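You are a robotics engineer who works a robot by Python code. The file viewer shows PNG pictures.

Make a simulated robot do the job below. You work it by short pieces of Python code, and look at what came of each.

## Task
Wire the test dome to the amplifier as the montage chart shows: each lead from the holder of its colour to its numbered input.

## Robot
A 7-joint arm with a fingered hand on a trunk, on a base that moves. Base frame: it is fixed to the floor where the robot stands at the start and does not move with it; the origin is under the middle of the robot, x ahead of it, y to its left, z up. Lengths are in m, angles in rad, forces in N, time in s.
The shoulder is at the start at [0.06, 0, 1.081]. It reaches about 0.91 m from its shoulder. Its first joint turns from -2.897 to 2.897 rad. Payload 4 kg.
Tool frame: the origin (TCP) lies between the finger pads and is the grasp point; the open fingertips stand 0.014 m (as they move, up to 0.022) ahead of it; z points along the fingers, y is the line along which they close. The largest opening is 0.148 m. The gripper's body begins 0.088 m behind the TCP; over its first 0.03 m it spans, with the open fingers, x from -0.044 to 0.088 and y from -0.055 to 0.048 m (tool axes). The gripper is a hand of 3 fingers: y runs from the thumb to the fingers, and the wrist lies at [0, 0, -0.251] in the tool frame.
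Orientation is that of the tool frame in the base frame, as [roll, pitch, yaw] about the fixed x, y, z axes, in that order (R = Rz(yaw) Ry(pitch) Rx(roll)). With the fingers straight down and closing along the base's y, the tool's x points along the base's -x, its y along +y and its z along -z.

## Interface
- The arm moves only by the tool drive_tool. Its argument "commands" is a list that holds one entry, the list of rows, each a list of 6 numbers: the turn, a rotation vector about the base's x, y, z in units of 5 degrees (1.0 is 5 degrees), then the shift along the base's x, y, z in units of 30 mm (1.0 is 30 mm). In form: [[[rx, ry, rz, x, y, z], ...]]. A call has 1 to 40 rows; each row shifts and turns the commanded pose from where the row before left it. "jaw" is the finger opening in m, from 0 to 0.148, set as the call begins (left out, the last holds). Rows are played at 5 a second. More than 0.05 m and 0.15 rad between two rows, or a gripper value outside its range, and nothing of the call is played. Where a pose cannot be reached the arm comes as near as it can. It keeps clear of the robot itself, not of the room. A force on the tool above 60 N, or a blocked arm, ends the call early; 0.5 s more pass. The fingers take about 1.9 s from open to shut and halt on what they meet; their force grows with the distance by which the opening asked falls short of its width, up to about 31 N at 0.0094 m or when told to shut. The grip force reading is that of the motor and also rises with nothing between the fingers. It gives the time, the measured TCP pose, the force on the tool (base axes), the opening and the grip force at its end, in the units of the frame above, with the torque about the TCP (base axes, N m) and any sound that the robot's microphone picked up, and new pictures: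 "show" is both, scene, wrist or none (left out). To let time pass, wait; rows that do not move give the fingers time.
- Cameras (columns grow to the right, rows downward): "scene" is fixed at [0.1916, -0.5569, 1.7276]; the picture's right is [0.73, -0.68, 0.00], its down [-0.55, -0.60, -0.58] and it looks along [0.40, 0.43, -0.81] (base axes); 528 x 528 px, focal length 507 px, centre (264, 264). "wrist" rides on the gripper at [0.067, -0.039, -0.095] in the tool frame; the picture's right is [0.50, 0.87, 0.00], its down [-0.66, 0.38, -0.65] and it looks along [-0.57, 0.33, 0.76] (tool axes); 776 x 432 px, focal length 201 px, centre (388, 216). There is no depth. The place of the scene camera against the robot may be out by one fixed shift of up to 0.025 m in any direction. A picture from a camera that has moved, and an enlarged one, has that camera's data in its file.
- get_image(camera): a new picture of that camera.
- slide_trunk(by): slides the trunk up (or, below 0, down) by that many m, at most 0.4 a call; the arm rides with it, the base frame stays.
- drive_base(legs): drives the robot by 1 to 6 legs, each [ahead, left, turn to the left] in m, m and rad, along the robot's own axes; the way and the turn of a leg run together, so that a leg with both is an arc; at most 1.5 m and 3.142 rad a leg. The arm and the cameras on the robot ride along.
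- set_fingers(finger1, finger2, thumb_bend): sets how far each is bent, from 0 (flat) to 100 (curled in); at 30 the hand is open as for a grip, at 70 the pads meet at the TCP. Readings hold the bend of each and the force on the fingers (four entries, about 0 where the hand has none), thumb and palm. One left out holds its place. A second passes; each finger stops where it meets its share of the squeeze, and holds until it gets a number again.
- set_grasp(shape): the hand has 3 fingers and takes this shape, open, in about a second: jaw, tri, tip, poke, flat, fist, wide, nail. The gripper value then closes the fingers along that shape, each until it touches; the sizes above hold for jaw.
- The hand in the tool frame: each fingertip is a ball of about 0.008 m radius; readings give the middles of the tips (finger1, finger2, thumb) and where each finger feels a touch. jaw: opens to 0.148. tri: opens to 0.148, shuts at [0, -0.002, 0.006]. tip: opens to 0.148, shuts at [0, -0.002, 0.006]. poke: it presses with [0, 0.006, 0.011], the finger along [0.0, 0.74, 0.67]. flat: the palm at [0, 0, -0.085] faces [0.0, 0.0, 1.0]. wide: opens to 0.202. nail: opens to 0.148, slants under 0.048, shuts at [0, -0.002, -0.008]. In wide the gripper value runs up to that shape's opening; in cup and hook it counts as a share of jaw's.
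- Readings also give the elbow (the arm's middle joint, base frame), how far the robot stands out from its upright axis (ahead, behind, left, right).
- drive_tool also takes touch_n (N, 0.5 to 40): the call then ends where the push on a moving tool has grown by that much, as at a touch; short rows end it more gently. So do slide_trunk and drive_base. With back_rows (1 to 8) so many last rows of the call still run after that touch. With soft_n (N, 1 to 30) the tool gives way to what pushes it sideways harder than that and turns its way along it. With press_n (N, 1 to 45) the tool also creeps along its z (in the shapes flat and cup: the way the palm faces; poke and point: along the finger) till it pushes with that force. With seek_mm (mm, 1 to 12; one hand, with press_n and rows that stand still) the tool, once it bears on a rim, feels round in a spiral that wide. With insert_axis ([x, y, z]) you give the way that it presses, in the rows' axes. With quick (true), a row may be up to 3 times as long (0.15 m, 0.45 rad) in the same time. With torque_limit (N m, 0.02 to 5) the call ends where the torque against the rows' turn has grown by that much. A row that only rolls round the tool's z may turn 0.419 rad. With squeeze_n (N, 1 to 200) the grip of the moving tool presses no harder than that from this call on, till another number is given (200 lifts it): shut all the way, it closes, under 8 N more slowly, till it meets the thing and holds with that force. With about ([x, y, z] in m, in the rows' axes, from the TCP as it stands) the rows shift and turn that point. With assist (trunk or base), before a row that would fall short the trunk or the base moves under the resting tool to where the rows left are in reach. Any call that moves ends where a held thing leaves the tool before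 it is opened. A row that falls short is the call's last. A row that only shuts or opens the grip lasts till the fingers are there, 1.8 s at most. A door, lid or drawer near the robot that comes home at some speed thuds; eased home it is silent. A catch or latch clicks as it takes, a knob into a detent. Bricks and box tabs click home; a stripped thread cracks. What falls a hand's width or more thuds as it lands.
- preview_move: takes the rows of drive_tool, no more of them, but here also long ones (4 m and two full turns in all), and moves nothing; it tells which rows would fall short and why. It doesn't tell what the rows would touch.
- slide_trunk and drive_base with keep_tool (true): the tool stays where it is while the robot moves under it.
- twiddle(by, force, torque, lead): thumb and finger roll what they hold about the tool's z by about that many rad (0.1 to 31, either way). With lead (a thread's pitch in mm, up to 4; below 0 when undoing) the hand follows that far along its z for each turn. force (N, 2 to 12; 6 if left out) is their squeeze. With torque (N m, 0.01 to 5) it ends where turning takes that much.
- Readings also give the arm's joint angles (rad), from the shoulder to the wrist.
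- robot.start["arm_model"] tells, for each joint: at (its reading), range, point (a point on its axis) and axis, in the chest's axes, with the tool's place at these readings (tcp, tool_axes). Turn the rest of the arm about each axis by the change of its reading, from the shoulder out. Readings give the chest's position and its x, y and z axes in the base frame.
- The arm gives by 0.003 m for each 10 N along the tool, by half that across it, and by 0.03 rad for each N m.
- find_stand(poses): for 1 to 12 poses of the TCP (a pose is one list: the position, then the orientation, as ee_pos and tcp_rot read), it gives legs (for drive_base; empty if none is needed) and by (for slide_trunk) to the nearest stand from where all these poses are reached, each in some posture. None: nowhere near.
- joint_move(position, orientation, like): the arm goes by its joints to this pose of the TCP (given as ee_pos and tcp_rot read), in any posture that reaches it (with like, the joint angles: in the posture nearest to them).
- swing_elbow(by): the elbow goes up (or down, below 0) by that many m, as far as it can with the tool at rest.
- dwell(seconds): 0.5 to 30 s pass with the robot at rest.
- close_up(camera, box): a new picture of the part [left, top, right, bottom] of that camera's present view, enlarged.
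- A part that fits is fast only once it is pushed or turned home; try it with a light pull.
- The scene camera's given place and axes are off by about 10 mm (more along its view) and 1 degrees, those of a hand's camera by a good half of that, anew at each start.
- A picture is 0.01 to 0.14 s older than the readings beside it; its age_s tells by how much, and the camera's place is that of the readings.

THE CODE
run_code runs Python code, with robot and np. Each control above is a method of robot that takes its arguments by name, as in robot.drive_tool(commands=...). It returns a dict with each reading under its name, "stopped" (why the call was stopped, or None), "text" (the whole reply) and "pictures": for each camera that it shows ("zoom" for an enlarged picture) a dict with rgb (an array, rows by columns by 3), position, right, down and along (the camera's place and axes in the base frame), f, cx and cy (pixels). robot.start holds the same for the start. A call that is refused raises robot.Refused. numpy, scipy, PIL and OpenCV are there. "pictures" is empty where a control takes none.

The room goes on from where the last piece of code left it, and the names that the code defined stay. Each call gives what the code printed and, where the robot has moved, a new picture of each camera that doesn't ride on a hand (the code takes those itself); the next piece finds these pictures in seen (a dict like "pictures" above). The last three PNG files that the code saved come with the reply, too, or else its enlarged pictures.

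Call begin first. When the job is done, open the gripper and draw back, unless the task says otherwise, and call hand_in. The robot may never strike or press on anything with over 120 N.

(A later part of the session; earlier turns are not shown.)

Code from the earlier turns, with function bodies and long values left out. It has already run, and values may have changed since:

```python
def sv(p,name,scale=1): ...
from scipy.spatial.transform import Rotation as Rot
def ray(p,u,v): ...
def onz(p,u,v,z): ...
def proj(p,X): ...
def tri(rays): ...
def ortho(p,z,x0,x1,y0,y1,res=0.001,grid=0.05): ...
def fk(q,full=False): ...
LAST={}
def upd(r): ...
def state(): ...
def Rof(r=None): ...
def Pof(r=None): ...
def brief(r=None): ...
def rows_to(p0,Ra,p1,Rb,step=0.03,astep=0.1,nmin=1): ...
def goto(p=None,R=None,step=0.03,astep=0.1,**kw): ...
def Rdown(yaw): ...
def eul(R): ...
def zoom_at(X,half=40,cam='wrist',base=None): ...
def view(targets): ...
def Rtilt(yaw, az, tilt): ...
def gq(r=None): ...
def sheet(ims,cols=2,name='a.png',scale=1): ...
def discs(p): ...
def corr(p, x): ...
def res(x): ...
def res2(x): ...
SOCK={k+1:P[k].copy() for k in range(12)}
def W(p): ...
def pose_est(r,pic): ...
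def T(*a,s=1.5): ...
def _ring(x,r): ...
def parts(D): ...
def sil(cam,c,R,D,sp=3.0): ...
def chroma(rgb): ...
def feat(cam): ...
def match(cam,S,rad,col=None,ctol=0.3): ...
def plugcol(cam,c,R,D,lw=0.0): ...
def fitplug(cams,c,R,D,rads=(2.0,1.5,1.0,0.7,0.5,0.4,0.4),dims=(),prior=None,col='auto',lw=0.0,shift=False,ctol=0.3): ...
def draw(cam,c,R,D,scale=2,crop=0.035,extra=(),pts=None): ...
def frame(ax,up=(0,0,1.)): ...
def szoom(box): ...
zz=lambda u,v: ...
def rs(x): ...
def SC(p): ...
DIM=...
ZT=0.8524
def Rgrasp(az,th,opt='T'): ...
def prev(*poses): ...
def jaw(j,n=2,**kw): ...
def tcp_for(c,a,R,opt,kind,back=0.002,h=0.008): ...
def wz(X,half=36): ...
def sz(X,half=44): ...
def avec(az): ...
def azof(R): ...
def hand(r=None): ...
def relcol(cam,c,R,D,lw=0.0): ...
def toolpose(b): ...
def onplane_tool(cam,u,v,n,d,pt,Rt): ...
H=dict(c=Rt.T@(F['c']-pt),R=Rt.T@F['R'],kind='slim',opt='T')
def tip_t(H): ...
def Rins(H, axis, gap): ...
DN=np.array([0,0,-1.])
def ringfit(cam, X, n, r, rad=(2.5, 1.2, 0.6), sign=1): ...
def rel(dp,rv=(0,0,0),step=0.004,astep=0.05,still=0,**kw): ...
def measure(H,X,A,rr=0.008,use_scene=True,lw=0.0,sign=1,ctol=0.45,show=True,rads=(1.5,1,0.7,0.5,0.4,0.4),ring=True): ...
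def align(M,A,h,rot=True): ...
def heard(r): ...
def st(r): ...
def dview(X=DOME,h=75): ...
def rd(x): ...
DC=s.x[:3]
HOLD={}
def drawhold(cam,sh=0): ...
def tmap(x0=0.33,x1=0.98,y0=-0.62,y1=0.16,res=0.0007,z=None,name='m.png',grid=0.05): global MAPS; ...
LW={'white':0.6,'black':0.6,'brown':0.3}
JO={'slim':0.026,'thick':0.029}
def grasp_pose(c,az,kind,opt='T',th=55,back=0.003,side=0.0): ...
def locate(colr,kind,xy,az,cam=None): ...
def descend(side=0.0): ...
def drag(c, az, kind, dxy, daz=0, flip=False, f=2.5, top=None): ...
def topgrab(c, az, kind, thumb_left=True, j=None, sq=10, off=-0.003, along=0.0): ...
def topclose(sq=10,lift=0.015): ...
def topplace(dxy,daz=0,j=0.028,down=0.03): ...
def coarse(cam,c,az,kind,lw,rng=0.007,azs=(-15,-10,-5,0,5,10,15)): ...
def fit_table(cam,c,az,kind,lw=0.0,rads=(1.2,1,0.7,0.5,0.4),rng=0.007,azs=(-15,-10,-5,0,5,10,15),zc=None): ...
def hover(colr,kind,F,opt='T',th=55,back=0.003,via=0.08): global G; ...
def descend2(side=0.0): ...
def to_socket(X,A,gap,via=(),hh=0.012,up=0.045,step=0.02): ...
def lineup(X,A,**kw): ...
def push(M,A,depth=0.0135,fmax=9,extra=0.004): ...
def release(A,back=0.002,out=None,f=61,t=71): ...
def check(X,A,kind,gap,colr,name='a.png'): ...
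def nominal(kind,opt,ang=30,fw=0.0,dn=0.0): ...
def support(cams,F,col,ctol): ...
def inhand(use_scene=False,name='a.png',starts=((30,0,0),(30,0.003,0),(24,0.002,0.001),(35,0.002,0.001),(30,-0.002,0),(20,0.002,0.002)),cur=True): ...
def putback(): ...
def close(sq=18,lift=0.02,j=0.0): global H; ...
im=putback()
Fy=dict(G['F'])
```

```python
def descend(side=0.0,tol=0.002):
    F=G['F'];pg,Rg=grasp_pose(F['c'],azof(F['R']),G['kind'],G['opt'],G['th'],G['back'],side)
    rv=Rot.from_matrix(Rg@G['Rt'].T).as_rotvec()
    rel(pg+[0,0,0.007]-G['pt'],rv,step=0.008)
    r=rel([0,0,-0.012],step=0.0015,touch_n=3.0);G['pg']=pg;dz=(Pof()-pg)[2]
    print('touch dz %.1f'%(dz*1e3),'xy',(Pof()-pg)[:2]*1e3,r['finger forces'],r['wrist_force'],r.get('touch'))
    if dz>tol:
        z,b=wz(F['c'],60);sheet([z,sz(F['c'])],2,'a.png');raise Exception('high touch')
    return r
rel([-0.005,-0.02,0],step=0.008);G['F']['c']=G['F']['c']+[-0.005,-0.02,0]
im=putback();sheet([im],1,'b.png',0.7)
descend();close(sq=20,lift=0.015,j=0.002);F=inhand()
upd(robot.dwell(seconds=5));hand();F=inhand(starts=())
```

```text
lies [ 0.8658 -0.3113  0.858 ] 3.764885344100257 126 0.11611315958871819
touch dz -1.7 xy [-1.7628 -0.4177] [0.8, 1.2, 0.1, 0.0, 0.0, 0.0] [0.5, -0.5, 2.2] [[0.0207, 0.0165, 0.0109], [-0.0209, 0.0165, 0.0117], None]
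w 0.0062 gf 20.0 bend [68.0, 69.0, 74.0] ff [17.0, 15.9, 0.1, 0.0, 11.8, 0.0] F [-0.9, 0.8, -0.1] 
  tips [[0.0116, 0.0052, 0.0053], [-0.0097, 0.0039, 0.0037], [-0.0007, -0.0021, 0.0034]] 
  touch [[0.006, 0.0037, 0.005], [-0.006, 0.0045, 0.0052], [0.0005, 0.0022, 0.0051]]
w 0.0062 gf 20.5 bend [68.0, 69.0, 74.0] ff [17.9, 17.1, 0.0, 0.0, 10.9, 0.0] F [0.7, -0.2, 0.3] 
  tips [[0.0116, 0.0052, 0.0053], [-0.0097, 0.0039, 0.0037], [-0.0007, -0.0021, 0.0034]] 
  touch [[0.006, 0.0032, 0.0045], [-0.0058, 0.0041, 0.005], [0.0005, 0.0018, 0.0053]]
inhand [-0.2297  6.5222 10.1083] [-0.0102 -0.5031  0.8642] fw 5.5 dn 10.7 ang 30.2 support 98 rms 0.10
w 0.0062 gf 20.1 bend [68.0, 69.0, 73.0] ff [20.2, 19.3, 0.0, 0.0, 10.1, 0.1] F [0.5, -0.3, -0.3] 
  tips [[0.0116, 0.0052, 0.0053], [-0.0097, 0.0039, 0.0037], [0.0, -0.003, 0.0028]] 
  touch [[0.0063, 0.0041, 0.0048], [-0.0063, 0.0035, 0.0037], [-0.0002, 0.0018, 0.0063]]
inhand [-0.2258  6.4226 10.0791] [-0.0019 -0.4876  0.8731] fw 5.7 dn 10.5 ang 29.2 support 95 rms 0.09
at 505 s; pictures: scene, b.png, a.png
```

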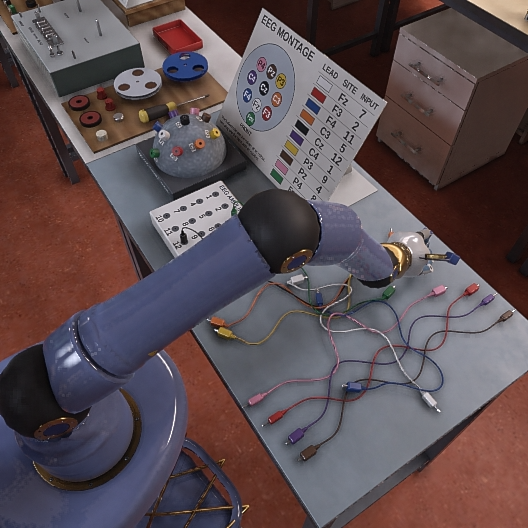

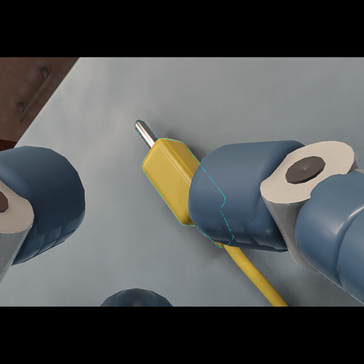

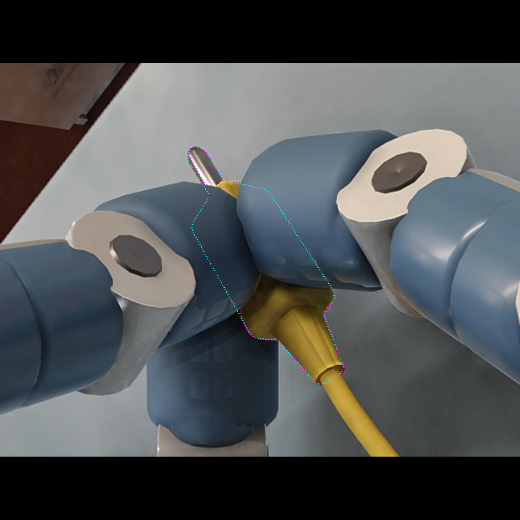

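```python
def hand_spheres(opt='T',opened=True):
    out=[]
    def chain(az,pts):
        d=np.array([np.cos(np.radians(az)),np.sin(np.radians(az)),0])
        for (r0,z0,s0),(r1,z1,s1) in zip(pts[:-1],pts[1:]):
            for t in np.linspace(0,1,5): out.append(np.r_[d*(r0+(r1-r0)*t)+[0,0,z0+(z1-z0)*t],s0+(s1-s0)*t])
    side=[(0.012,0.005,0.0085),(0.028,-0.008,0.009),(0.042,-0.04,0.011),(0.037,-0.09,0.012)]
    sideo=[(0.021,0.006,0.0085),(0.036,-0.008,0.009),(0.047,-0.04,0.011),(0.037,-0.09,0.012)]
    top=[(0.004,0.003,0.0085),(0.019,-0.015,0.009),(0.040,-0.04,0.011),(0.037,-0.09,0.012)]
    for az in (30,150):
        chain(az,side)
        if opened: chain(az,sideo)
    chain(270,top)
    for z,r in ((-0.115,0.046),(-0.14,0.04),(-0.17,0.035),(-0.2,0.04),(-0.25,0.05)): out.append(np.array([0,0,z,r]))
    for t in (0.6,0.8): out.append(np.array([0.075*t,-0.043*t,-0.11,0.008]))
    out.append(np.array([0.075,-0.043,-0.105,0.02]))
    return np.array(out)
HS=hand_spheres()
PLUGGED={'3':(SOCK[3],DN),'12':(SOCK[12],DN)}
CH0=np.array([0.7635,-0.098,ZT]);CHu=np.array([0.829-0.7635,0.3155+0.098,0]);CHu/=np.linalg.norm(CHu)
S_=SC(robot.get_image(camera='scene')['pictures']['scene'])
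o,d=ray(S_,387,103);tt=((CH0-o)@CHu)/(d@CHu);CHT=o+d*tt;CHv=(CHT-CH0);CHh=np.linalg.norm(CHv);CHv/=CHh;print('chart top',CHT,CHh)
def segd(P,a,b):
    t=np.clip((P-a)@(b-a)/((b-a)@(b-a)),0,1);return np.linalg.norm(P-a-np.outer(t,b-a),axis=1)
AU=(SOCK[1]-SOCK[10]);AU[2]=0;AU/=np.linalg.norm(AU);AV=np.cross([0,0,1.],AU);AC=(SOCK[5]+SOCK[8])/2
def clear(p,R,skip=(),hs=None):
    hs=HS if hs is None else hs
    P=hs[:,:3]@R.T+p;r=hs[:,3];o={}
    o['table']=(P[:,2]-ZT-r).min()
    q=np.c_[np.abs((P-AC)@AU)-0.09,np.abs((P-AC)@AV)-0.066,P[:,2]-0.8964];o['amp']=(np.linalg.norm(np.maximum(q,0),axis=1)+np.minimum(q.max(1),0)-r).min()
    o['dome']=(np.linalg.norm(P-DC,axis=1)-0.087-r).min()
    s=np.clip((P-CH0)@CHu,0,0.42);t=np.clip((P-CH0)@CHv,0,CHh);o['chart']=(np.linalg.norm(P-CH0-np.outer(s,CHu)-np.outer(t,CHv),axis=1)-r).min()
    for k,(X,n) in HOLD.items():
        if k not in skip:o['h_'+k]=(segd(P,X-n*0.014,X-n*0.006)-0.010-r).min()
    for k,(X,A) in PLUGGED.items():
        if k not in skip:o['p_'+k]=min((segd(P,X-A*0.005,X-A*0.021)-(0.0075 if k.isdigit() else 0.0095)-r).min(),(segd(P,X-A*0.026,X-A*0.04)-0.003-r).min())
    return o
def scan(X,A,gaps,skip=(),depth=0.013,ign=('amp','table')):
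    for g in gaps:
        gv=avec(g) if np.isscalar(g) else g;Ri=Rins(H,A,gv);p=X+A*depth-Ri@tip_t(H)
        o=clear(p,Ri,skip);o2=clear(p-Ri[:,2]*0.015,Ri,skip);o={k:min(o[k],o2[k]) for k in o}
        w=sorted((v,k) for k,v in o.items() if k not in ign)[:3];print(g,[(k,round(float(v)*1e3,1)) for v,k in w],'amp %.1f'%(o['amp']*1e3))
scan(SOCK[9],DN,range(-130,-19,15))
Ri=Rins(H,DN,avec(-55));print(prev((Pof()+[0,0,0.06],Rof()),([0.70,-0.19,0.99],Rgrasp(40,10)),(SOCK[9]+[0,0,0.09],Ri)))
```

```text
chart top [ 0.9098 -0.1212  1.1117] 0.29857645678195
-130 [('p_12', 5.3), ('p_3', 34.5), ('h_orange', 99.9)] amp 6.1
-115 [('p_12', -0.6), ('p_3', 31.2), ('h_orange', 79.8)] amp 6.1
-100 [('p_12', -5.5), ('p_3', 32.2), ('h_orange', 63.7)] amp 6.1
-85 [('p_12', -1.4), ('p_3', 35.3), ('h_red', 60.8)] amp 6.1
-70 [('p_12', 3.6), ('p_3', 39.7), ('h_red', 61.5)] amp 6.1
-55 [('p_12', 8.4), ('p_3', 46.1), ('h_red', 79.2)] amp 6.1
-40 [('p_12', 3.2), ('p_3', 53.6), ('h_red', 106.6)] amp 6.1
-25 [('p_12', -5.6), ('p_3', 59.9), ('h_red', 137.7)] amp 6.1
every row is in reach
fingertips at the last pose, as now bent (base frame): [[0.556, 0.022, 0.985], [0.538, 0.011, 0.986], [0.543, 0.022, 0.983]]
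at 505 s; pictures: scene
```

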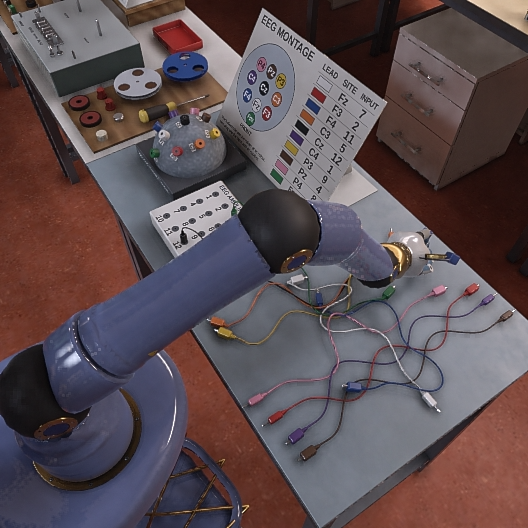

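```python
def pathclear(poses,skip=(),first=True):
    p,R=Pof(),Rof();worst={}
    for i,(p2,R2) in enumerate(poses):
        rv=Rot.from_matrix(R2@R.T).as_rotvec()
        for t in np.linspace(0.1,1,10):
            for k,v in clear(p+(np.array(p2)-p)*t,Rot.from_rotvec(rv*t).as_matrix()@R,skip).items():
                if v<worst.get(k,(9,))[0]:worst[k]=(v,i)
        p,R=np.array(p2),R2
    w=sorted((v,k,i) for k,(v,i) in worst.items())[:4];print('path',[(k,round(float(v)*1e3),i) for v,k,i in w]);return w[0][0]
def run(poses,step=0.02,skip=(),minc=-0.001,**kw):
    txt=prev(*poses);print(txt.split('\n')[0])
    if not txt.startswith('every'): raise Exception('reach')
    if pathclear(poses,skip)<minc: raise Exception('clearance')
    for p,R in poses:
        r=goto(p,R,step=step,astep=0.09,**kw)
        if heard(r): print(heard(r))
        if r['stopped']: raise Exception(r['stopped'])
def to_socket(X,A,gap,via=(),hh=0.012,up=0.045,step=0.02,skip=()):
    Ri=Rins(H,A,gap);pi_=X-A*hh-Ri@tip_t(H)
    pathclear([(pi_-A*up,Ri)][:0]+list(via)+[(pi_-A*up,Ri),(pi_,Ri)],skip)
    run(list(via)+[(pi_-A*up,Ri)],step,skip);print('F',LAST['wrist_force'])
    run([(pi_,Ri)],0.008,skip,minc=-0.003)
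    brief();hand()
to_socket(SOCK[9],DN,avec(-55),via=[(Pof()+[-0.01,0,0.06],Rof()),([0.70,-0.19,0.99],Rgrasp(40,10))])
M=lineup(SOCK[9],DN)
```

```text
path [('p_12', 17, 3), ('table', 17, 0), ('amp', 31, 3), ('p_3', 52, 3)]
every row is in reach
path [('table', 17, 0), ('p_12', 43, 2), ('p_3', 53, 2), ('amp', 76, 2)]
F [-0.4, -0.2, 0.2]
every row is in reach
path [('p_12', 17, 0), ('amp', 31, 0), ('p_3', 52, 0), ('table', 75, 0)]
t=516 pos [0.5375, 0.0275, 0.9381] rot [2.631, -0.009, 0.621] F [0.5, 0.4, 1.0] M [-0.03, -0.01, 0.01] q [-0.126, 0.857, 0.935, 1.836, 1.936, -1.333, -0.557] stopped: None
w 0.0062 gf 19.8 bend [69.0, 70.0, 73.0] ff [22.5, 21.8, 0.1, 0.1, 5.4, 0.0] F [0.5, 0.4, 1.0] 
  tips [[0.0105, 0.0038, 0.0054], [-0.0097, 0.0039, 0.0037], [0.0, -0.003, 0.0028]] 
  touch [[0.0071, 0.0039, 0.0036], [-0.0044, 0.0035, 0.0035], [0.0011, 0.0017, 0.0052]]
ring [(array([-0.6031, -0.8852,  0.8141]), np.float32(92.78756)), (array([ 0.044 , -0.2729, -0.1721]), np.float32(70.301674))] 
 h 11.2 lat [ 0.1449 -2.6932  0.    ] tilt 2.1 inhand [0.2917 6.3908 9.3986] [-0.0127 -0.4581  0.8888] n [100, 114] rms 0.10
ring [(array([-0.0738,  0.5785, -0.5593]), np.float32(76.46578)), (array([ 0.044 , -0.2729, -0.1721]), np.float32(55.333374))] 
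 h 3.4 lat [ 0.752  -0.6124  0.    ] tilt 0.3 inhand [-0.1466  6.7331  9.6783] [-0.0151 -0.45    0.8929] n [96, 112] rms 0.09
at 517 s; pictures: scene, a.png
```

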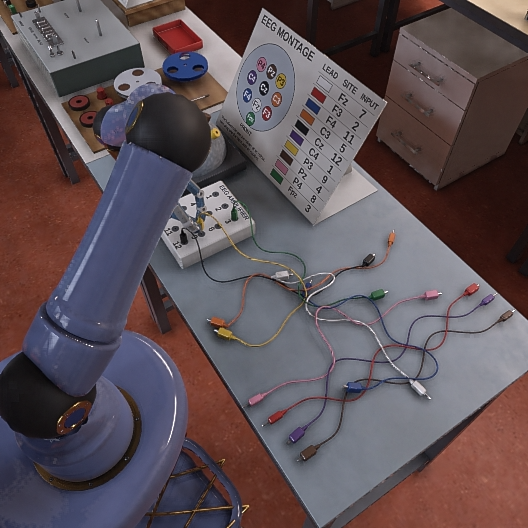

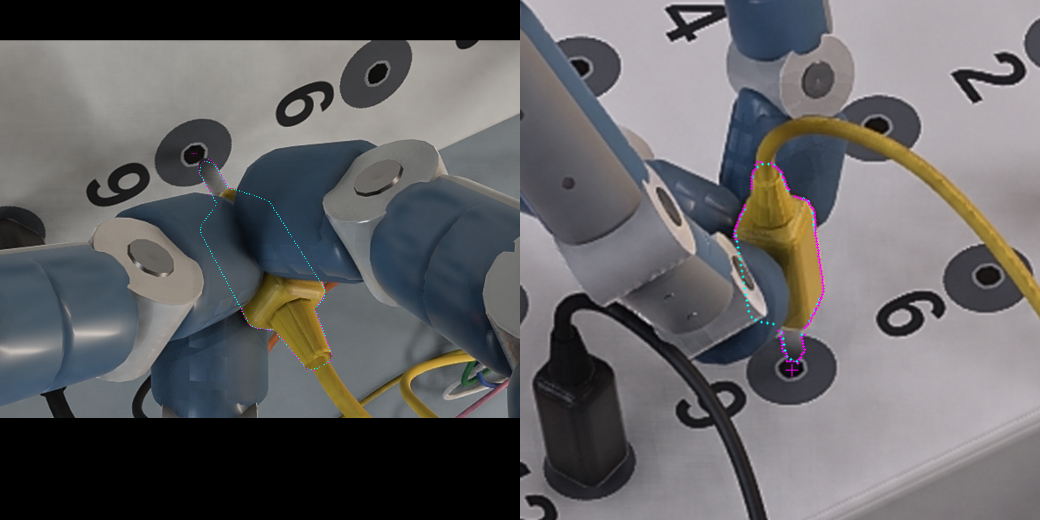

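```python
ok,d=push(M,DN,fmax=9)
r=rel(DN*0.003,step=0.001,still=3);st(r)
M2=measure(H,SOCK[9],DN,ring=False,show=False)
def release(A,out=None,f=61,t=71):
    r=rel([0,0,0],still=3);fa=-(np.array(r['mean force'])@A)
    if fa>2: r=rel(-A*min(0.004,(fa-1)*0.00035),step=0.001,still=3)
    print('unloaded %.1f ->'%fa,r.get('mean force'),heard(r))
    r=upd(robot.set_fingers(finger1=f,finger2=f,thumb_bend=t));print(r['finger forces'],r['wrist_force'],heard(r))
    d=-Rof()[:,2] if out is None else np.array(out)
    r=rel(d*0.012,step=0.003,touch_n=4);print(r['wrist_force'],r['stopped'],heard(r))
    if r['stopped']: raise Exception('caught')
    r=rel(d*0.02-A*0.005,step=0.005,touch_n=4);print(r['wrist_force'],r['stopped'],heard(r))
    if r['stopped']: raise Exception('caught')
if ok:
    release(DN);rel([0,0,0.04],step=0.01);PLUGGED['9']=(SOCK[9],DN)
check(SOCK[9],DN,'slim',avec(-55),'yellow')
```

```text
depth 11.9 F [0.8, -1.5, 2.4] None [] stopped in row 18: the force on the tool changed by as much as was asked; the commanded pose now lies on the row's line, as far along as the tool got [17.7, 15.6, 0.0, 0.0, 11.7, 0.0]
[0.537, 0.03, 0.9165] Fm [-1.88, 0.52, 5.21] [15.1, 16.2, 0.0, 0.1, 9.8, 0.0] None []
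ring [(array([0., 0., 0.]), 0), (array([0., 0., 0.]), 0)] 
 h -13.3 lat [-1.169   2.9061  0.    ] tilt 5.7 inhand [-0.6867  6.9103 10.1791] [ 0.0604 -0.5139  0.8558] n [33, 105] rms 0.15
seat: gap -0.2 lat [2.1032 1.4835 0.    ] tilt 2.1
at 523 s; pictures: scene, a.png
```

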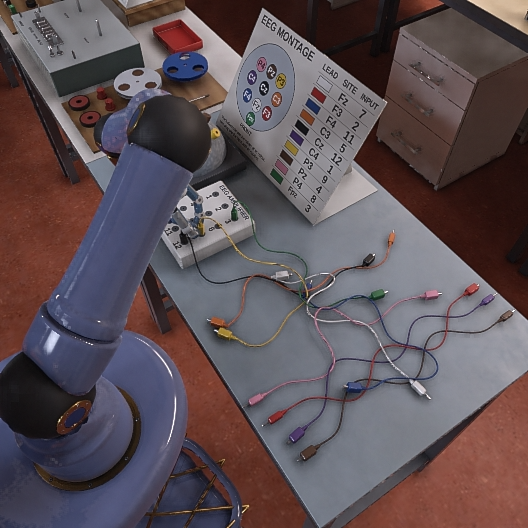

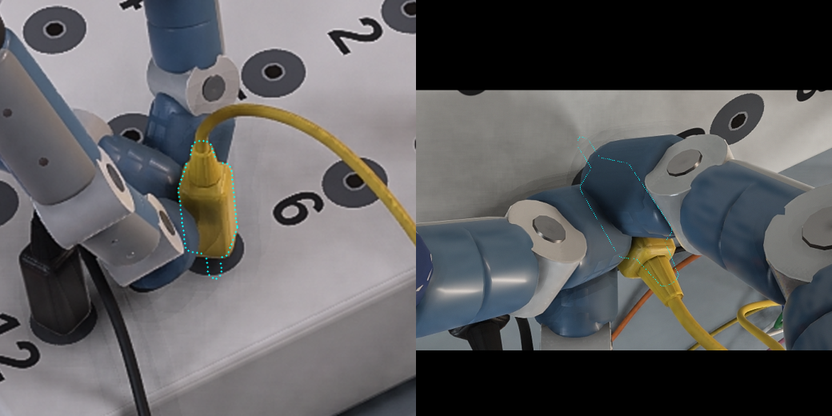

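```python
r=state();print(r['text'])
X=SOCK[9]+[0,0,0.015];z,b=wz(X,45);zs=sz(X,44);zs=SC(szoom([180,200,224,244]))
sheet([zs],1,'a.png',1.5);sv(z,'b.png',1.3)
```

```text
time_s: 523.0
ee_pos: [0.537, 0.03, 0.9165]
tcp_rot: [2.668, -0.013, 0.619]
wrist_force: [-2.1, 1.1, 5.0]
mean force: [-2.4, 0.57, 5.36]
moment: [-0.07, 0.01, 0.0]
grip_width: 0.0053
grasp_force: 20.3
shape: jaw
bend: [70.0, 70.0, 75.0]
finger forces: [15.2, 16.2, 0.0, 0.1, 10.0, 0.0]
fingertips: [[0.0103, 0.0004, 0.0041], [-0.0099, 0.0009, 0.0041], [0.0009, 0.0009, 0.0002]]
touch: [[0.0058, 0.0034, 0.0103], [-0.0061, 0.0038, 0.0097], [-0.0006, 0.003, 0.0042]]
joint angles: [-0.124, 0.895, 0.916, 1.843, 1.911, -1.279, -0.534]
elbow: [0.4218, -0.1412, 1.3255]
trunk travel left (down, up): [-0.566, 0.024]
robot x, y, heading: [0.0951, -0.211, 0.008]
stands out: [0.491, 0.333, 0.379, 0.314]
chest position: [0.0916, -0.2085, 1.1314]
chest axes: [[0.9999, 0.0109, 0.0004], [-0.0109, 0.9999, -0.0001], [-0.0004, 0.0001, 1.0]]
at 523 s; pictures: scene, a.png, b.png
```

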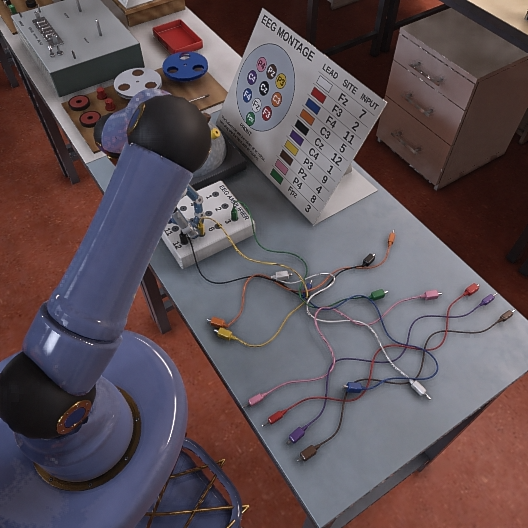

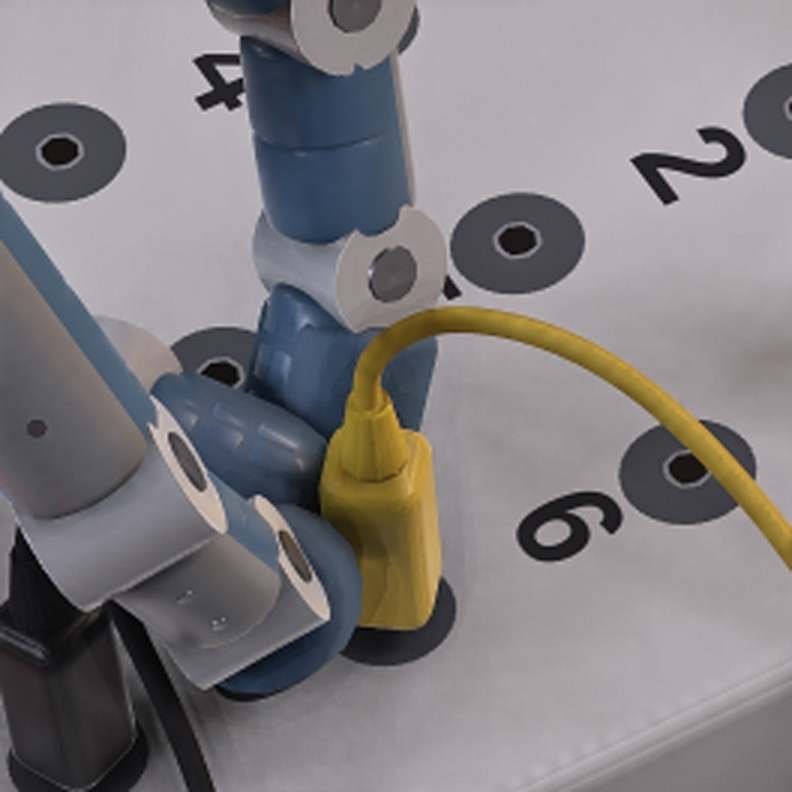

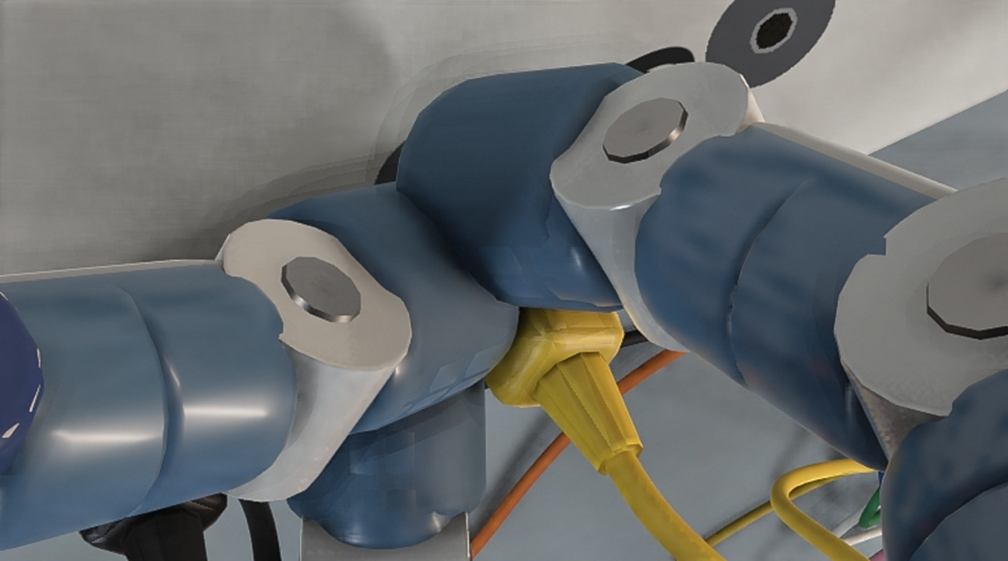

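```python
rel([0,0,0.0015],still=2)
r=upd(robot.set_fingers(finger1=61,finger2=61,thumb_bend=69));hand();print(heard(r))
r=rel([0,0,0.003],still=1);st(r)
def seated(X,A,kind,gap,colr,name='a.png',gaps=(0.001,0.004),use_scene=True):
    D=DIM[kind];c=X-A*(D['L']/2+0.001);z,b=wz(c,50);pt,Rt=toolpose(b);cs=[sz(c,44),z] if use_scene else [z];best=(-1,)
    for g in gaps:
      for roll in (0,30,60):
        cc=X-A*(D['L']/2+g);R_=frame(A,up=gap)@Rot.from_euler('x',roll,degrees=True).as_matrix();col=relcol(z,cc,R_,D,LW.get(colr,0))
        F=fitplug(cs,cc,R_,D,shift=0.0008 if use_scene else False,col=col,ctol=0.45,prior=(0.002,0.2),rads=(1.5,1,0.7,0.5,0.4));s=support(cs,F,col,0.45)
        if s>best[0]:best=(s,F)
    s,F=best;e=F['c']-X
    print('seat: gap %.1f'%((-(e@A)-D['L']/2)*1e3),'lat',(e-A*(e@A))*1e3,'tilt %.1f'%np.degrees(np.arccos(F['R'][:,0]@A)),'support %.0f'%s,'in tool',Rt.T@(F['c']+F['sh'][-1]-pt)*1e3,'roll az %.0f'%np.degrees(np.arctan2(F['R'][1,2],F['R'][0,2])))
    sheet([draw(cm,F['c']+F['sh'][i],F['R'],F['D'],crop=0.05) for i,cm in enumerate(cs)],2,name);F['pt']=pt-F['sh'][-1];F['Rt']=Rt;return F
F=seated(SOCK[9],DN,'slim',avec(-55),'yellow')
```

```text
w 0.0149 gf 0.0 bend [61.0, 61.0, 69.0] ff [0.0, 0.1, 0.0, 0.0, 0.1, 0.1] F [0.5, -0.1, 0.1] 
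  tips [[0.0218, 0.0125, 0.0064], [-0.0217, 0.0117, 0.0055], [-0.0006, -0.0089, 0.0051]] 
  touch None
[]
[0.5377, 0.0298, 0.9178] Fm None [0.0, 0.2, 0.0, 0.1, 0.0, 0.0] None []
seat: gap 3.1 lat [ 0.3269 -0.5772  0.    ] tilt 0.8 support 221 in tool [ 0.1713  7.237  10.5044] roll az -141
at 526 s; pictures: scene, a.png
```

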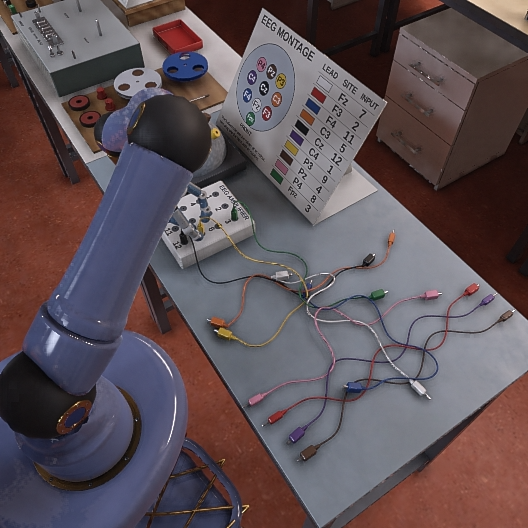

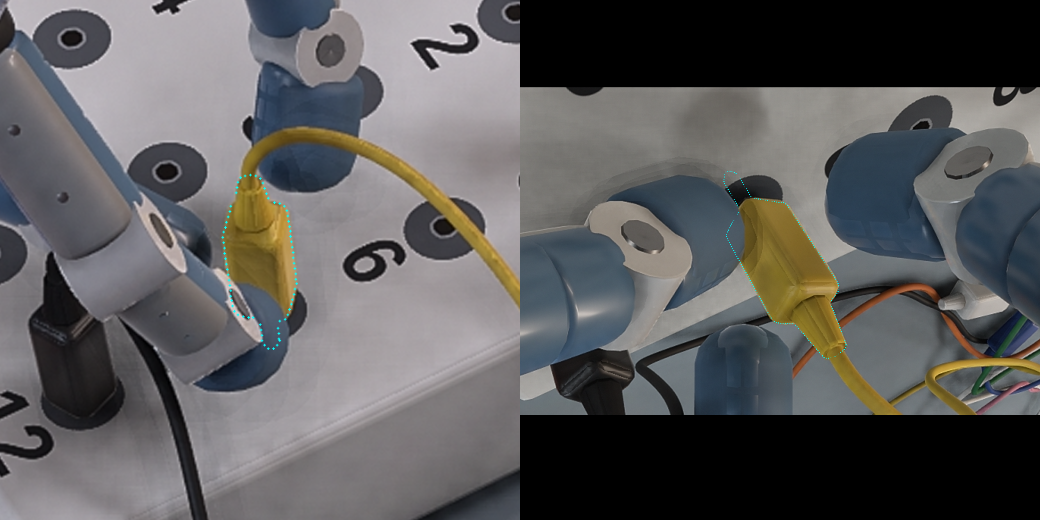

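```python
jaw(0.02,4);hand()
rel(avec(-55)*0.003+[0,0,0.0005],still=1)
jaw(0.002,6,squeeze_n=20);hand()
for i in range(7):
    r=rel(DN*0.001,still=3);st(r)
    if heard(r) or r['mean force'][2]>14: break
hand()
```

```text
w 0.0218 gf 0.0 bend [64.0, 65.0, 64.0] ff [0.0, 0.0, 0.1, 0.1, 0.0, 0.0] F [0.6, -0.3, 0.2] 
  tips [[0.016, 0.0095, 0.0053], [-0.015, 0.0093, 0.0061], [-0.0007, -0.0178, 0.006]] 
  touch None
w 0.008 gf 19.9 bend [69.0, 69.0, 72.0] ff [14.8, 15.5, 0.0, 0.0, 12.5, 0.0] F [0.3, 1.6, -3.0] 
  tips [[0.0109, 0.0041, 0.0041], [-0.01, 0.0047, 0.0043], [0.0005, -0.0042, 0.0039]] 
  touch [[0.0061, 0.0049, 0.0037], [-0.0058, 0.005, 0.0039], [-0.0006, -0.0003, 0.0063]]
[0.5399, 0.0276, 0.9183] Fm [-0.78, 0.62, 0.15] [15.7, 16.8, 0.0, 0.0, 11.8, 0.0] None []
[0.5398, 0.0278, 0.918] Fm [-1.13, 0.56, -0.22] [17.2, 18.7, 0.1, 0.1, 10.7, 0.0] None []
[0.5395, 0.0279, 0.9171] Fm [-0.98, 0.16, 2.51] [18.0, 19.6, 0.0, 0.1, 10.8, 0.1] None []
[0.5394, 0.0275, 0.917] Fm [-1.18, 1.84, 2.95] [19.5, 19.9, 0.1, 0.1, 11.2, 0.0] None []
[0.5391, 0.028, 0.9167] Fm [-0.88, 0.67, 5.23] [19.5, 20.5, 0.1, 0.0, 10.1, 0.1] None []
[0.5398, 0.029, 0.9146] Fm [-0.83, 1.67, 5.97] [20.2, 21.2, 0.0, 0.0, 10.1, 0.0] None []
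[0.5382, 0.028, 0.9152] Fm [-0.39, 1.58, 5.91] [20.5, 20.9, 0.0, 0.0, 10.2, 0.0] None ['heard: snap']
w 0.0083 gf 19.6 bend [68.0, 69.0, 72.0] ff [20.5, 20.9, 0.0, 0.0, 10.2, 0.0] F [-0.8, 1.3, 5.6] 
  tips [[0.0116, 0.0053, 0.0039], [-0.0102, 0.0054, 0.0042], [0.0001, -0.0044, 0.0045]] 
  touch [[0.0058, 0.0065, 0.0044], [-0.006, 0.0053, 0.0046], [0.0002, 0.001, 0.0069]]
at 537 s; pictures: scene
```

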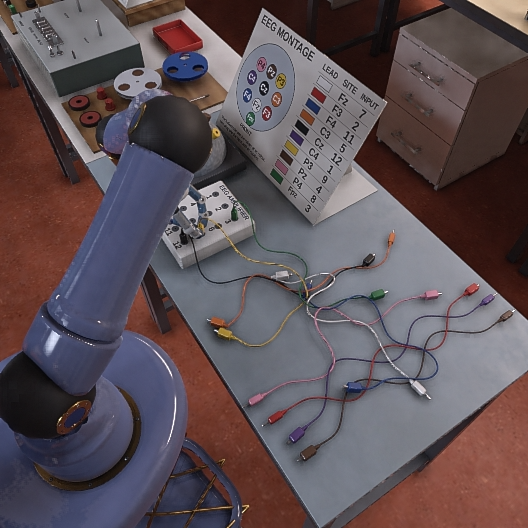

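```python
for i in range(2): r=rel(DN*0.001,still=3);st(r)
release(DN,t=69);rel([0,0,0.03],step=0.01);PLUGGED['9']=(SOCK[9],DN)
F=seated(SOCK[9],DN,'slim',avec(-55),'yellow')
rel([0,0,0.05],step=0.015)
r=upd(robot.joint_move(position=[0.44,0.12,1.10],orientation=eul(Rdown(90)),like=[-0.7,0.3,0.0,1.8,0.0,1.1,0.5]));brief()
tmap(x0=0.36,x1=0.93,y0=-0.60,y1=0.05,res=0.0006)
```

```text
[0.5382, 0.0279, 0.9151] Fm [-0.41, 1.96, 5.8] [20.9, 21.5, 0.0, 0.0, 9.5, 0.0] None []
[0.5387, 0.0277, 0.9129] Fm [-1.05, 1.74, 6.32] [20.5, 21.6, 0.1, 0.0, 10.0, 0.0] None []
unloaded 6.2 -> [-1.07, 1.81, 0.93] []
[0.1, 0.0, 0.0, 0.1, 1.8, 0.0] [-1.2, 1.3, 0.9] []
[1.0, -0.6, 0.1] None []
[-0.5, -0.7, -0.2] None []
seat: gap 1.5 lat [-0.0685 -1.0072  0.    ] tilt 1.1 support 232 in tool [  0.6301 -10.5317  69.1744] roll az -54
t=551 pos [0.4401, 0.1211, 1.1009] rot [-3.141, 0.0, 1.574] F [0.6, -1.0, -0.1] M [0.02, 0.02, -0.01] q [-0.962, 0.272, -0.15, 1.709, 0.044, 1.166, 0.806] stopped: None
at 551 s; pictures: scene, a.png, m.png
```

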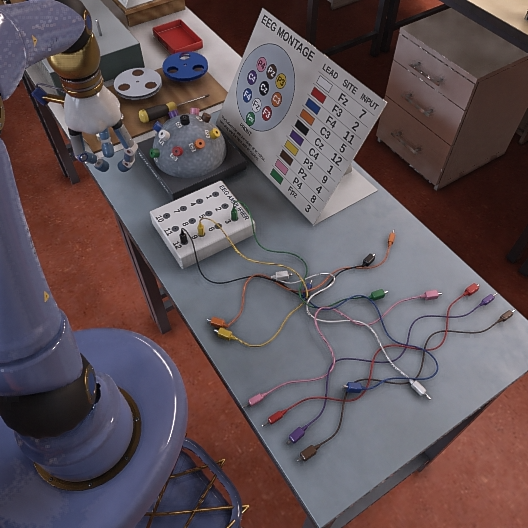

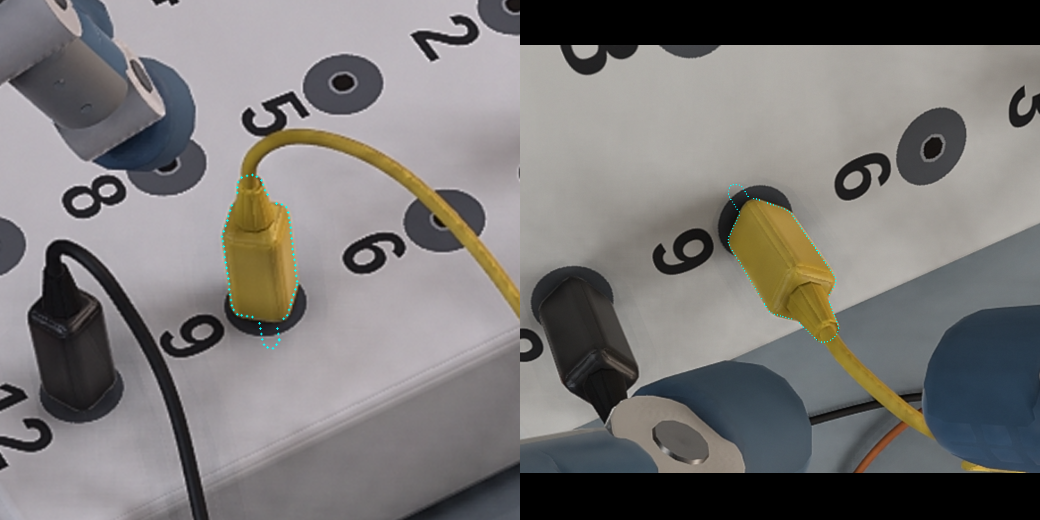

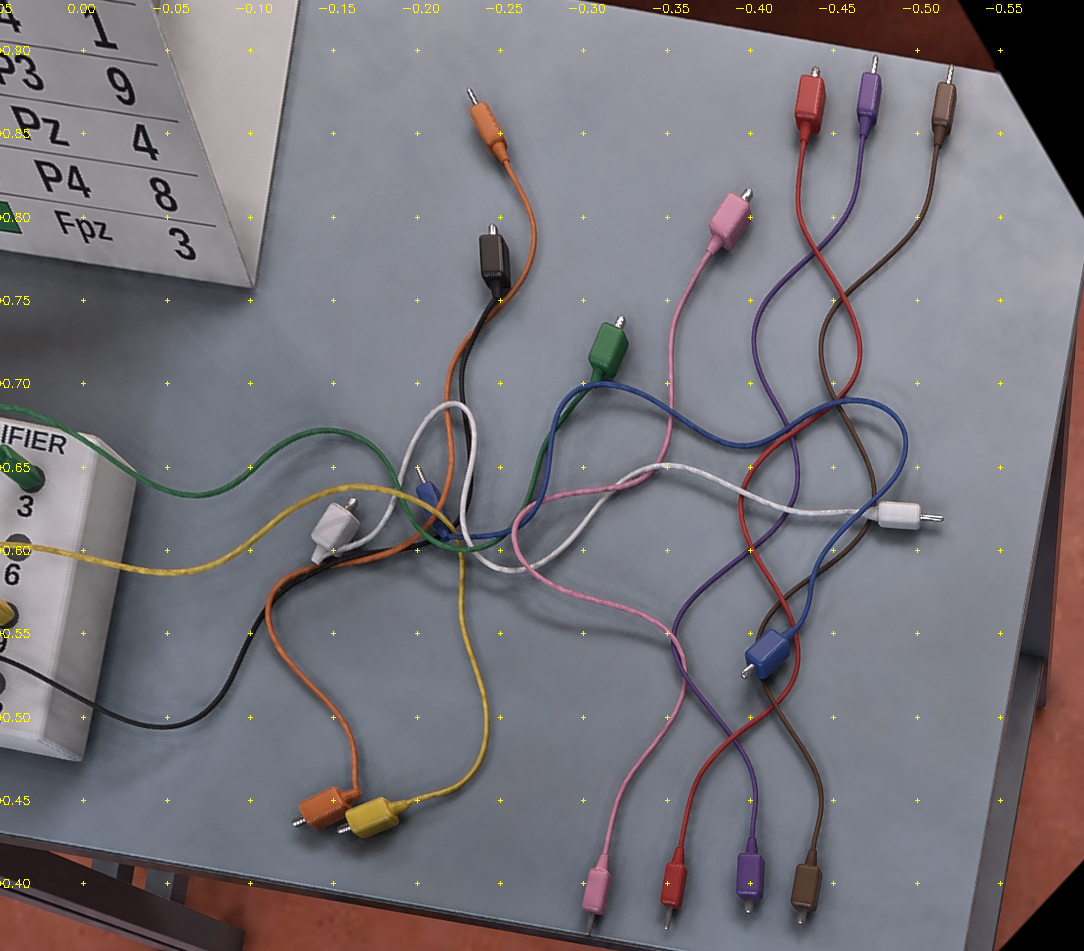

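```python
def gapfit(cam,X,A,kind,colr):
    D=DIM[kind];up=(0.3,1,0.1);best=(-1,)
    col=plugcol(cam,X-A*(D['L']/2+0.001),frame(A,up),D,LW.get(colr,0));ppm=cam['f']/((X-cam['position'])@cam['along'])*1e-3
    def sc_(g,roll):
        c=X-A*(D['L']/2+g);R=frame(A,up)@Rot.from_euler('x',roll,degrees=True).as_matrix()
        S=sil(cam,c,R,D,sp=max(1.5,0.5*ppm));S=S[S[:,0]!=1];o,w=match(cam,S,max(2,0.8*ppm),col,0.45)
        return (w*np.exp(-0.5*(o/ppm/0.35)**2)).sum()/len(S),g,roll,c,R
    best=max((sc_(g,ro) for g in np.arange(-0.001,0.0061,0.001) for ro in range(0,90,15)),key=lambda t:t[0])
    best=max((sc_(best[1]+g,best[2]+ro) for g in np.arange(-0.0006,0.00061,0.0002) for ro in (-7,0,7)),key=lambda t:t[0])
    print(colr,'gap %.1f score %.2f'%(best[1]*1e3,best[0]));return draw(cam,best[3],best[4],D,crop=0.035)
ims=[gapfit(sz(SOCK[k]+[0,0,0.015],44),SOCK[k],DN,'slim',c_) for k,c_ in ((3,'green'),(12,'black'),(9,'yellow'))]
sheet(ims,3,'c.png',0.7)
K=np.array([0.625,-0.205,0.865]);KV=[]
goto([0.52,-0.05,1.06],Rdown(120),jaw=0.148)
for p,R in [([0.62,-0.20,0.975],Rdown(150)),([0.62,-0.20,0.975],Rdown(60))]:
    goto(p,R);z,b=wz(K,70);KV.append(z)
sv(KV[0],'a.png',1.6);sv(KV[1],'b.png',1.6)
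```

```text
green gap 0.2 score 0.83
black gap 0.6 score 0.81
yellow gap 0.0 score 0.45
at 558 s; pictures: scene, c.png, a.png, b.png
```

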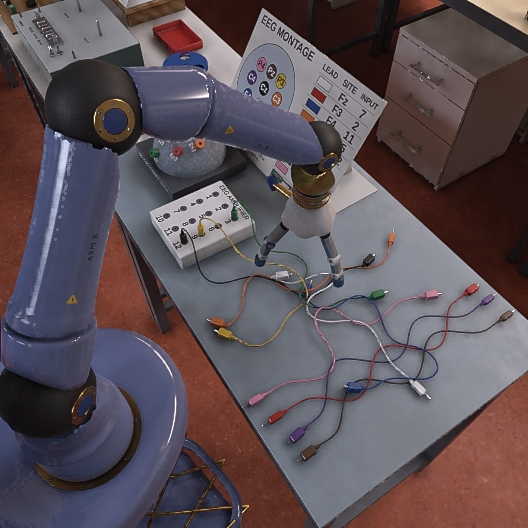

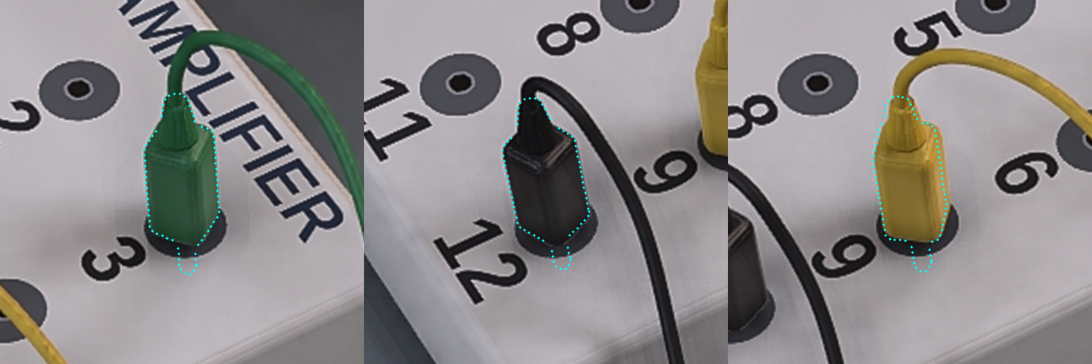

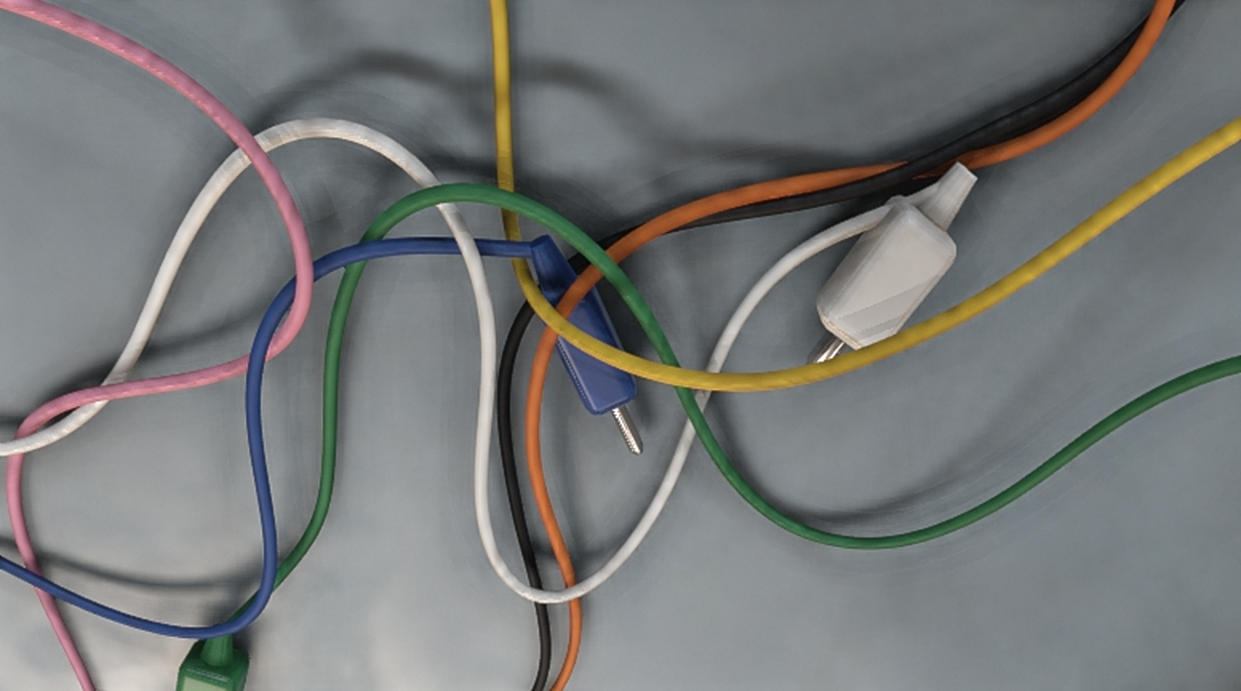

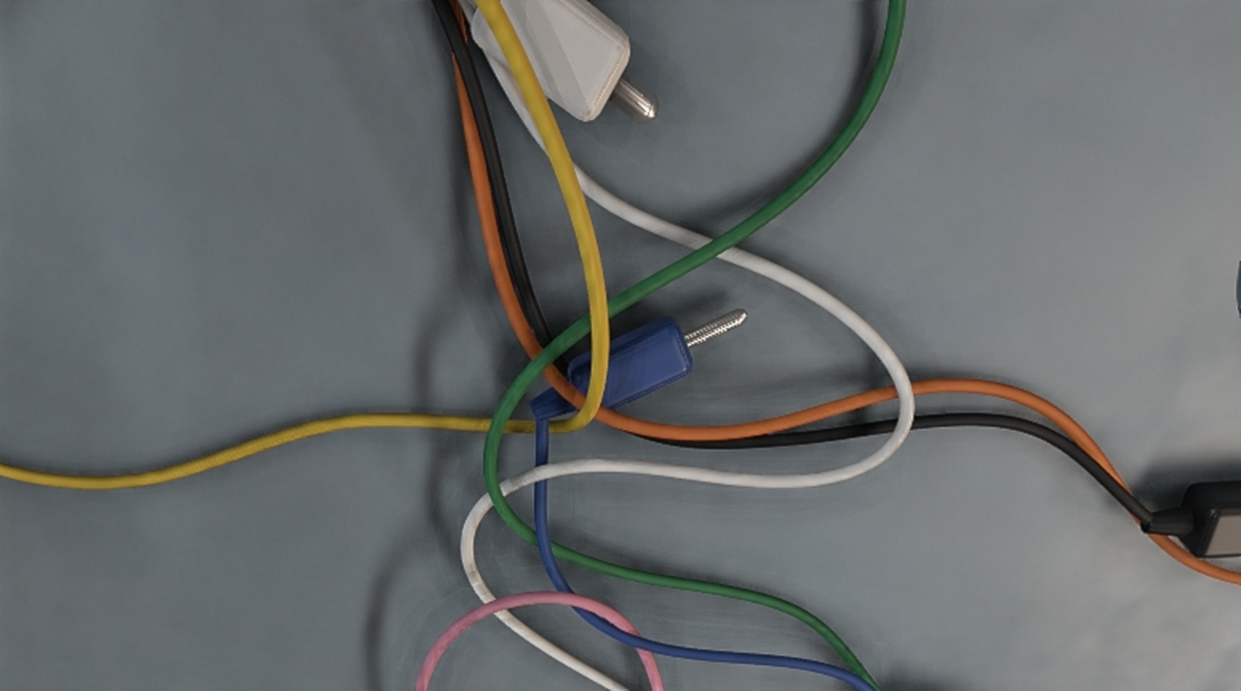

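```python
def park(p=(0.44,0.10,1.10),yaw=90):
    goto([Pof()[0],Pof()[1],max(Pof()[2],1.03)]);goto(list(p),Rdown(yaw))
r=upd(robot.drive_base(legs=[[0.0,-0.07,0]]));print(r['robot x, y, heading'])
def look(xy,half=50,h=0.965,yaw=None):
    # upright view with the hand open
    X=np.array([xy[0],xy[1],ZT+0.008]);R=Rdown(yaw) if yaw is not None else Rof()
    goto([X[0],X[1],h],R,jaw=0.10);jaw(0.10,2);z,b=wz(X,half);return z
z=look((0.538,-0.41),yaw=135)
Fb=fit_table(z,[0.538,-0.41,0],135,'thick',zc=ZT+0.011,rng=0.008)
Fb=fitplug([z],Fb['c'],Fb['R'],DIM['thick'],prior=(0.003,0.3));print(Fb['c'],Rot.from_matrix(Fb['R']).as_euler('xyz',degrees=True))
sheet([draw(z,Fb['c'],Fb['R'],Fb['D'],crop=0.06)],1,'a.png',1.2)
```

```text
[0.0886, -0.2797, 0.016]
[ 0.537 -0.415  0.862] [  3.065  -20.2578 139.5942]
at 563 s; pictures: scene, a.png
```

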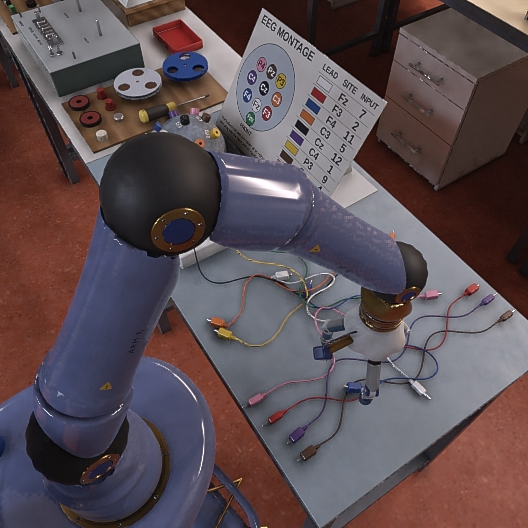

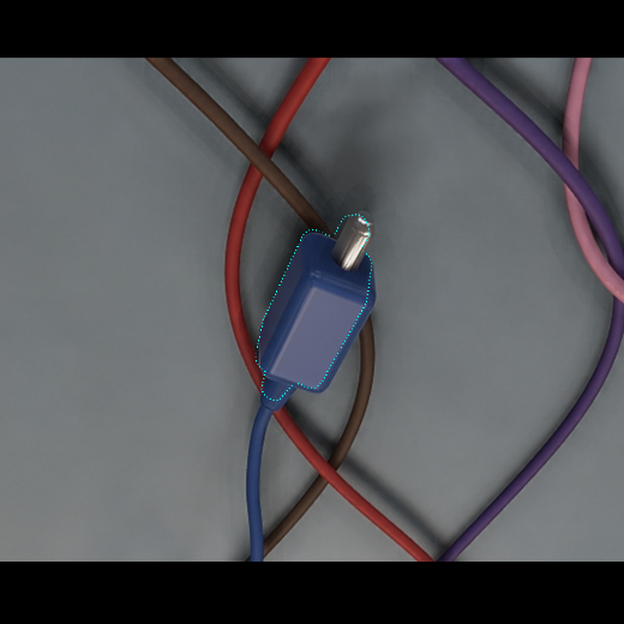

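```python
def topR(az,thumb_left):
    yd=avec(az-90) if thumb_left else avec(az+90);return np.stack([np.cross(yd,DN),yd,DN],1)
def topgrab(c,az,kind,thumb_left=True,j=None,off=-0.003,along=0.0,dz=None):
    global TG
    R=topR(az,thumb_left);yd=R[:,1];j=j or {'slim':0.026,'thick':0.031}[kind]
    p=np.array([c[0],c[1],ZT+0.0145])-yd*off+avec(az)*along;TG=dict(az=az,left=thumb_left,kind=kind)
    txt=prev((p+[0,0,0.07],R),(p,R));print(txt.split('\n')[0])
    if not txt.startswith('every'): raise Exception('reach')
    goto(p+[0,0,0.07],R,jaw=j);jaw(j,2);goto(p+[0,0,0.022],R,step=0.012)
    e=p+[0,0,0.022]-Pof();rel([e[0]*0.6,e[1]*0.6,-0.006+e[2]*0.6])
    r=rel([0,0,-0.022 if dz is None else -0.016+dz-0.001],step=0.0015,touch_n=2.5);print('down',(Pof()-p)*1e3,r['finger forces'],r.get('touch'))
def topclose(sq=12,lift=0.04):
    rel([0,0,0.001]);jaw(0.0,6,squeeze_n=sq);rel([0,0,lift],step=0.006);hand()
    z,b=wz(Pof(),60);return z
topgrab([0.538,-0.4145],138,'thick',thumb_left=False,dz=0.003)
z=topclose();sheet([z,sz(Pof())],2,'a.png');brief()
```

```text
every row is in reach
down [0.2074 1.3294 3.1   ] [0.0, 0.0, 0.0, 0.0, 0.1, 0.0] None
w 0.017 gf 12.3 bend [70.0, 68.0, 64.0] ff [7.7, 9.6, 0.1, 0.0, 12.1, 0.0] F [-0.1, 0.3, -0.1] 
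  tips [[0.008, 0.0072, 0.0025], [-0.0094, 0.0082, 0.0047], [-0.0005, -0.0186, 0.0057]] 
  touch [[0.0057, 0.0025, 0.0065], [-0.0081, 0.0051, 0.0059], [0.0018, -0.0116, 0.0053]]
t=579 pos [0.5364, -0.4145, 0.9092] rot [-3.139, -0.005, -0.735] F [-0.1, 0.3, -0.1] M [0.02, 0.01, -0.02] q [-0.384, 0.73, -0.934, 2.039, 0.838, 0.806, 1.258] stopped: None
at 579 s; pictures: scene, a.png
```

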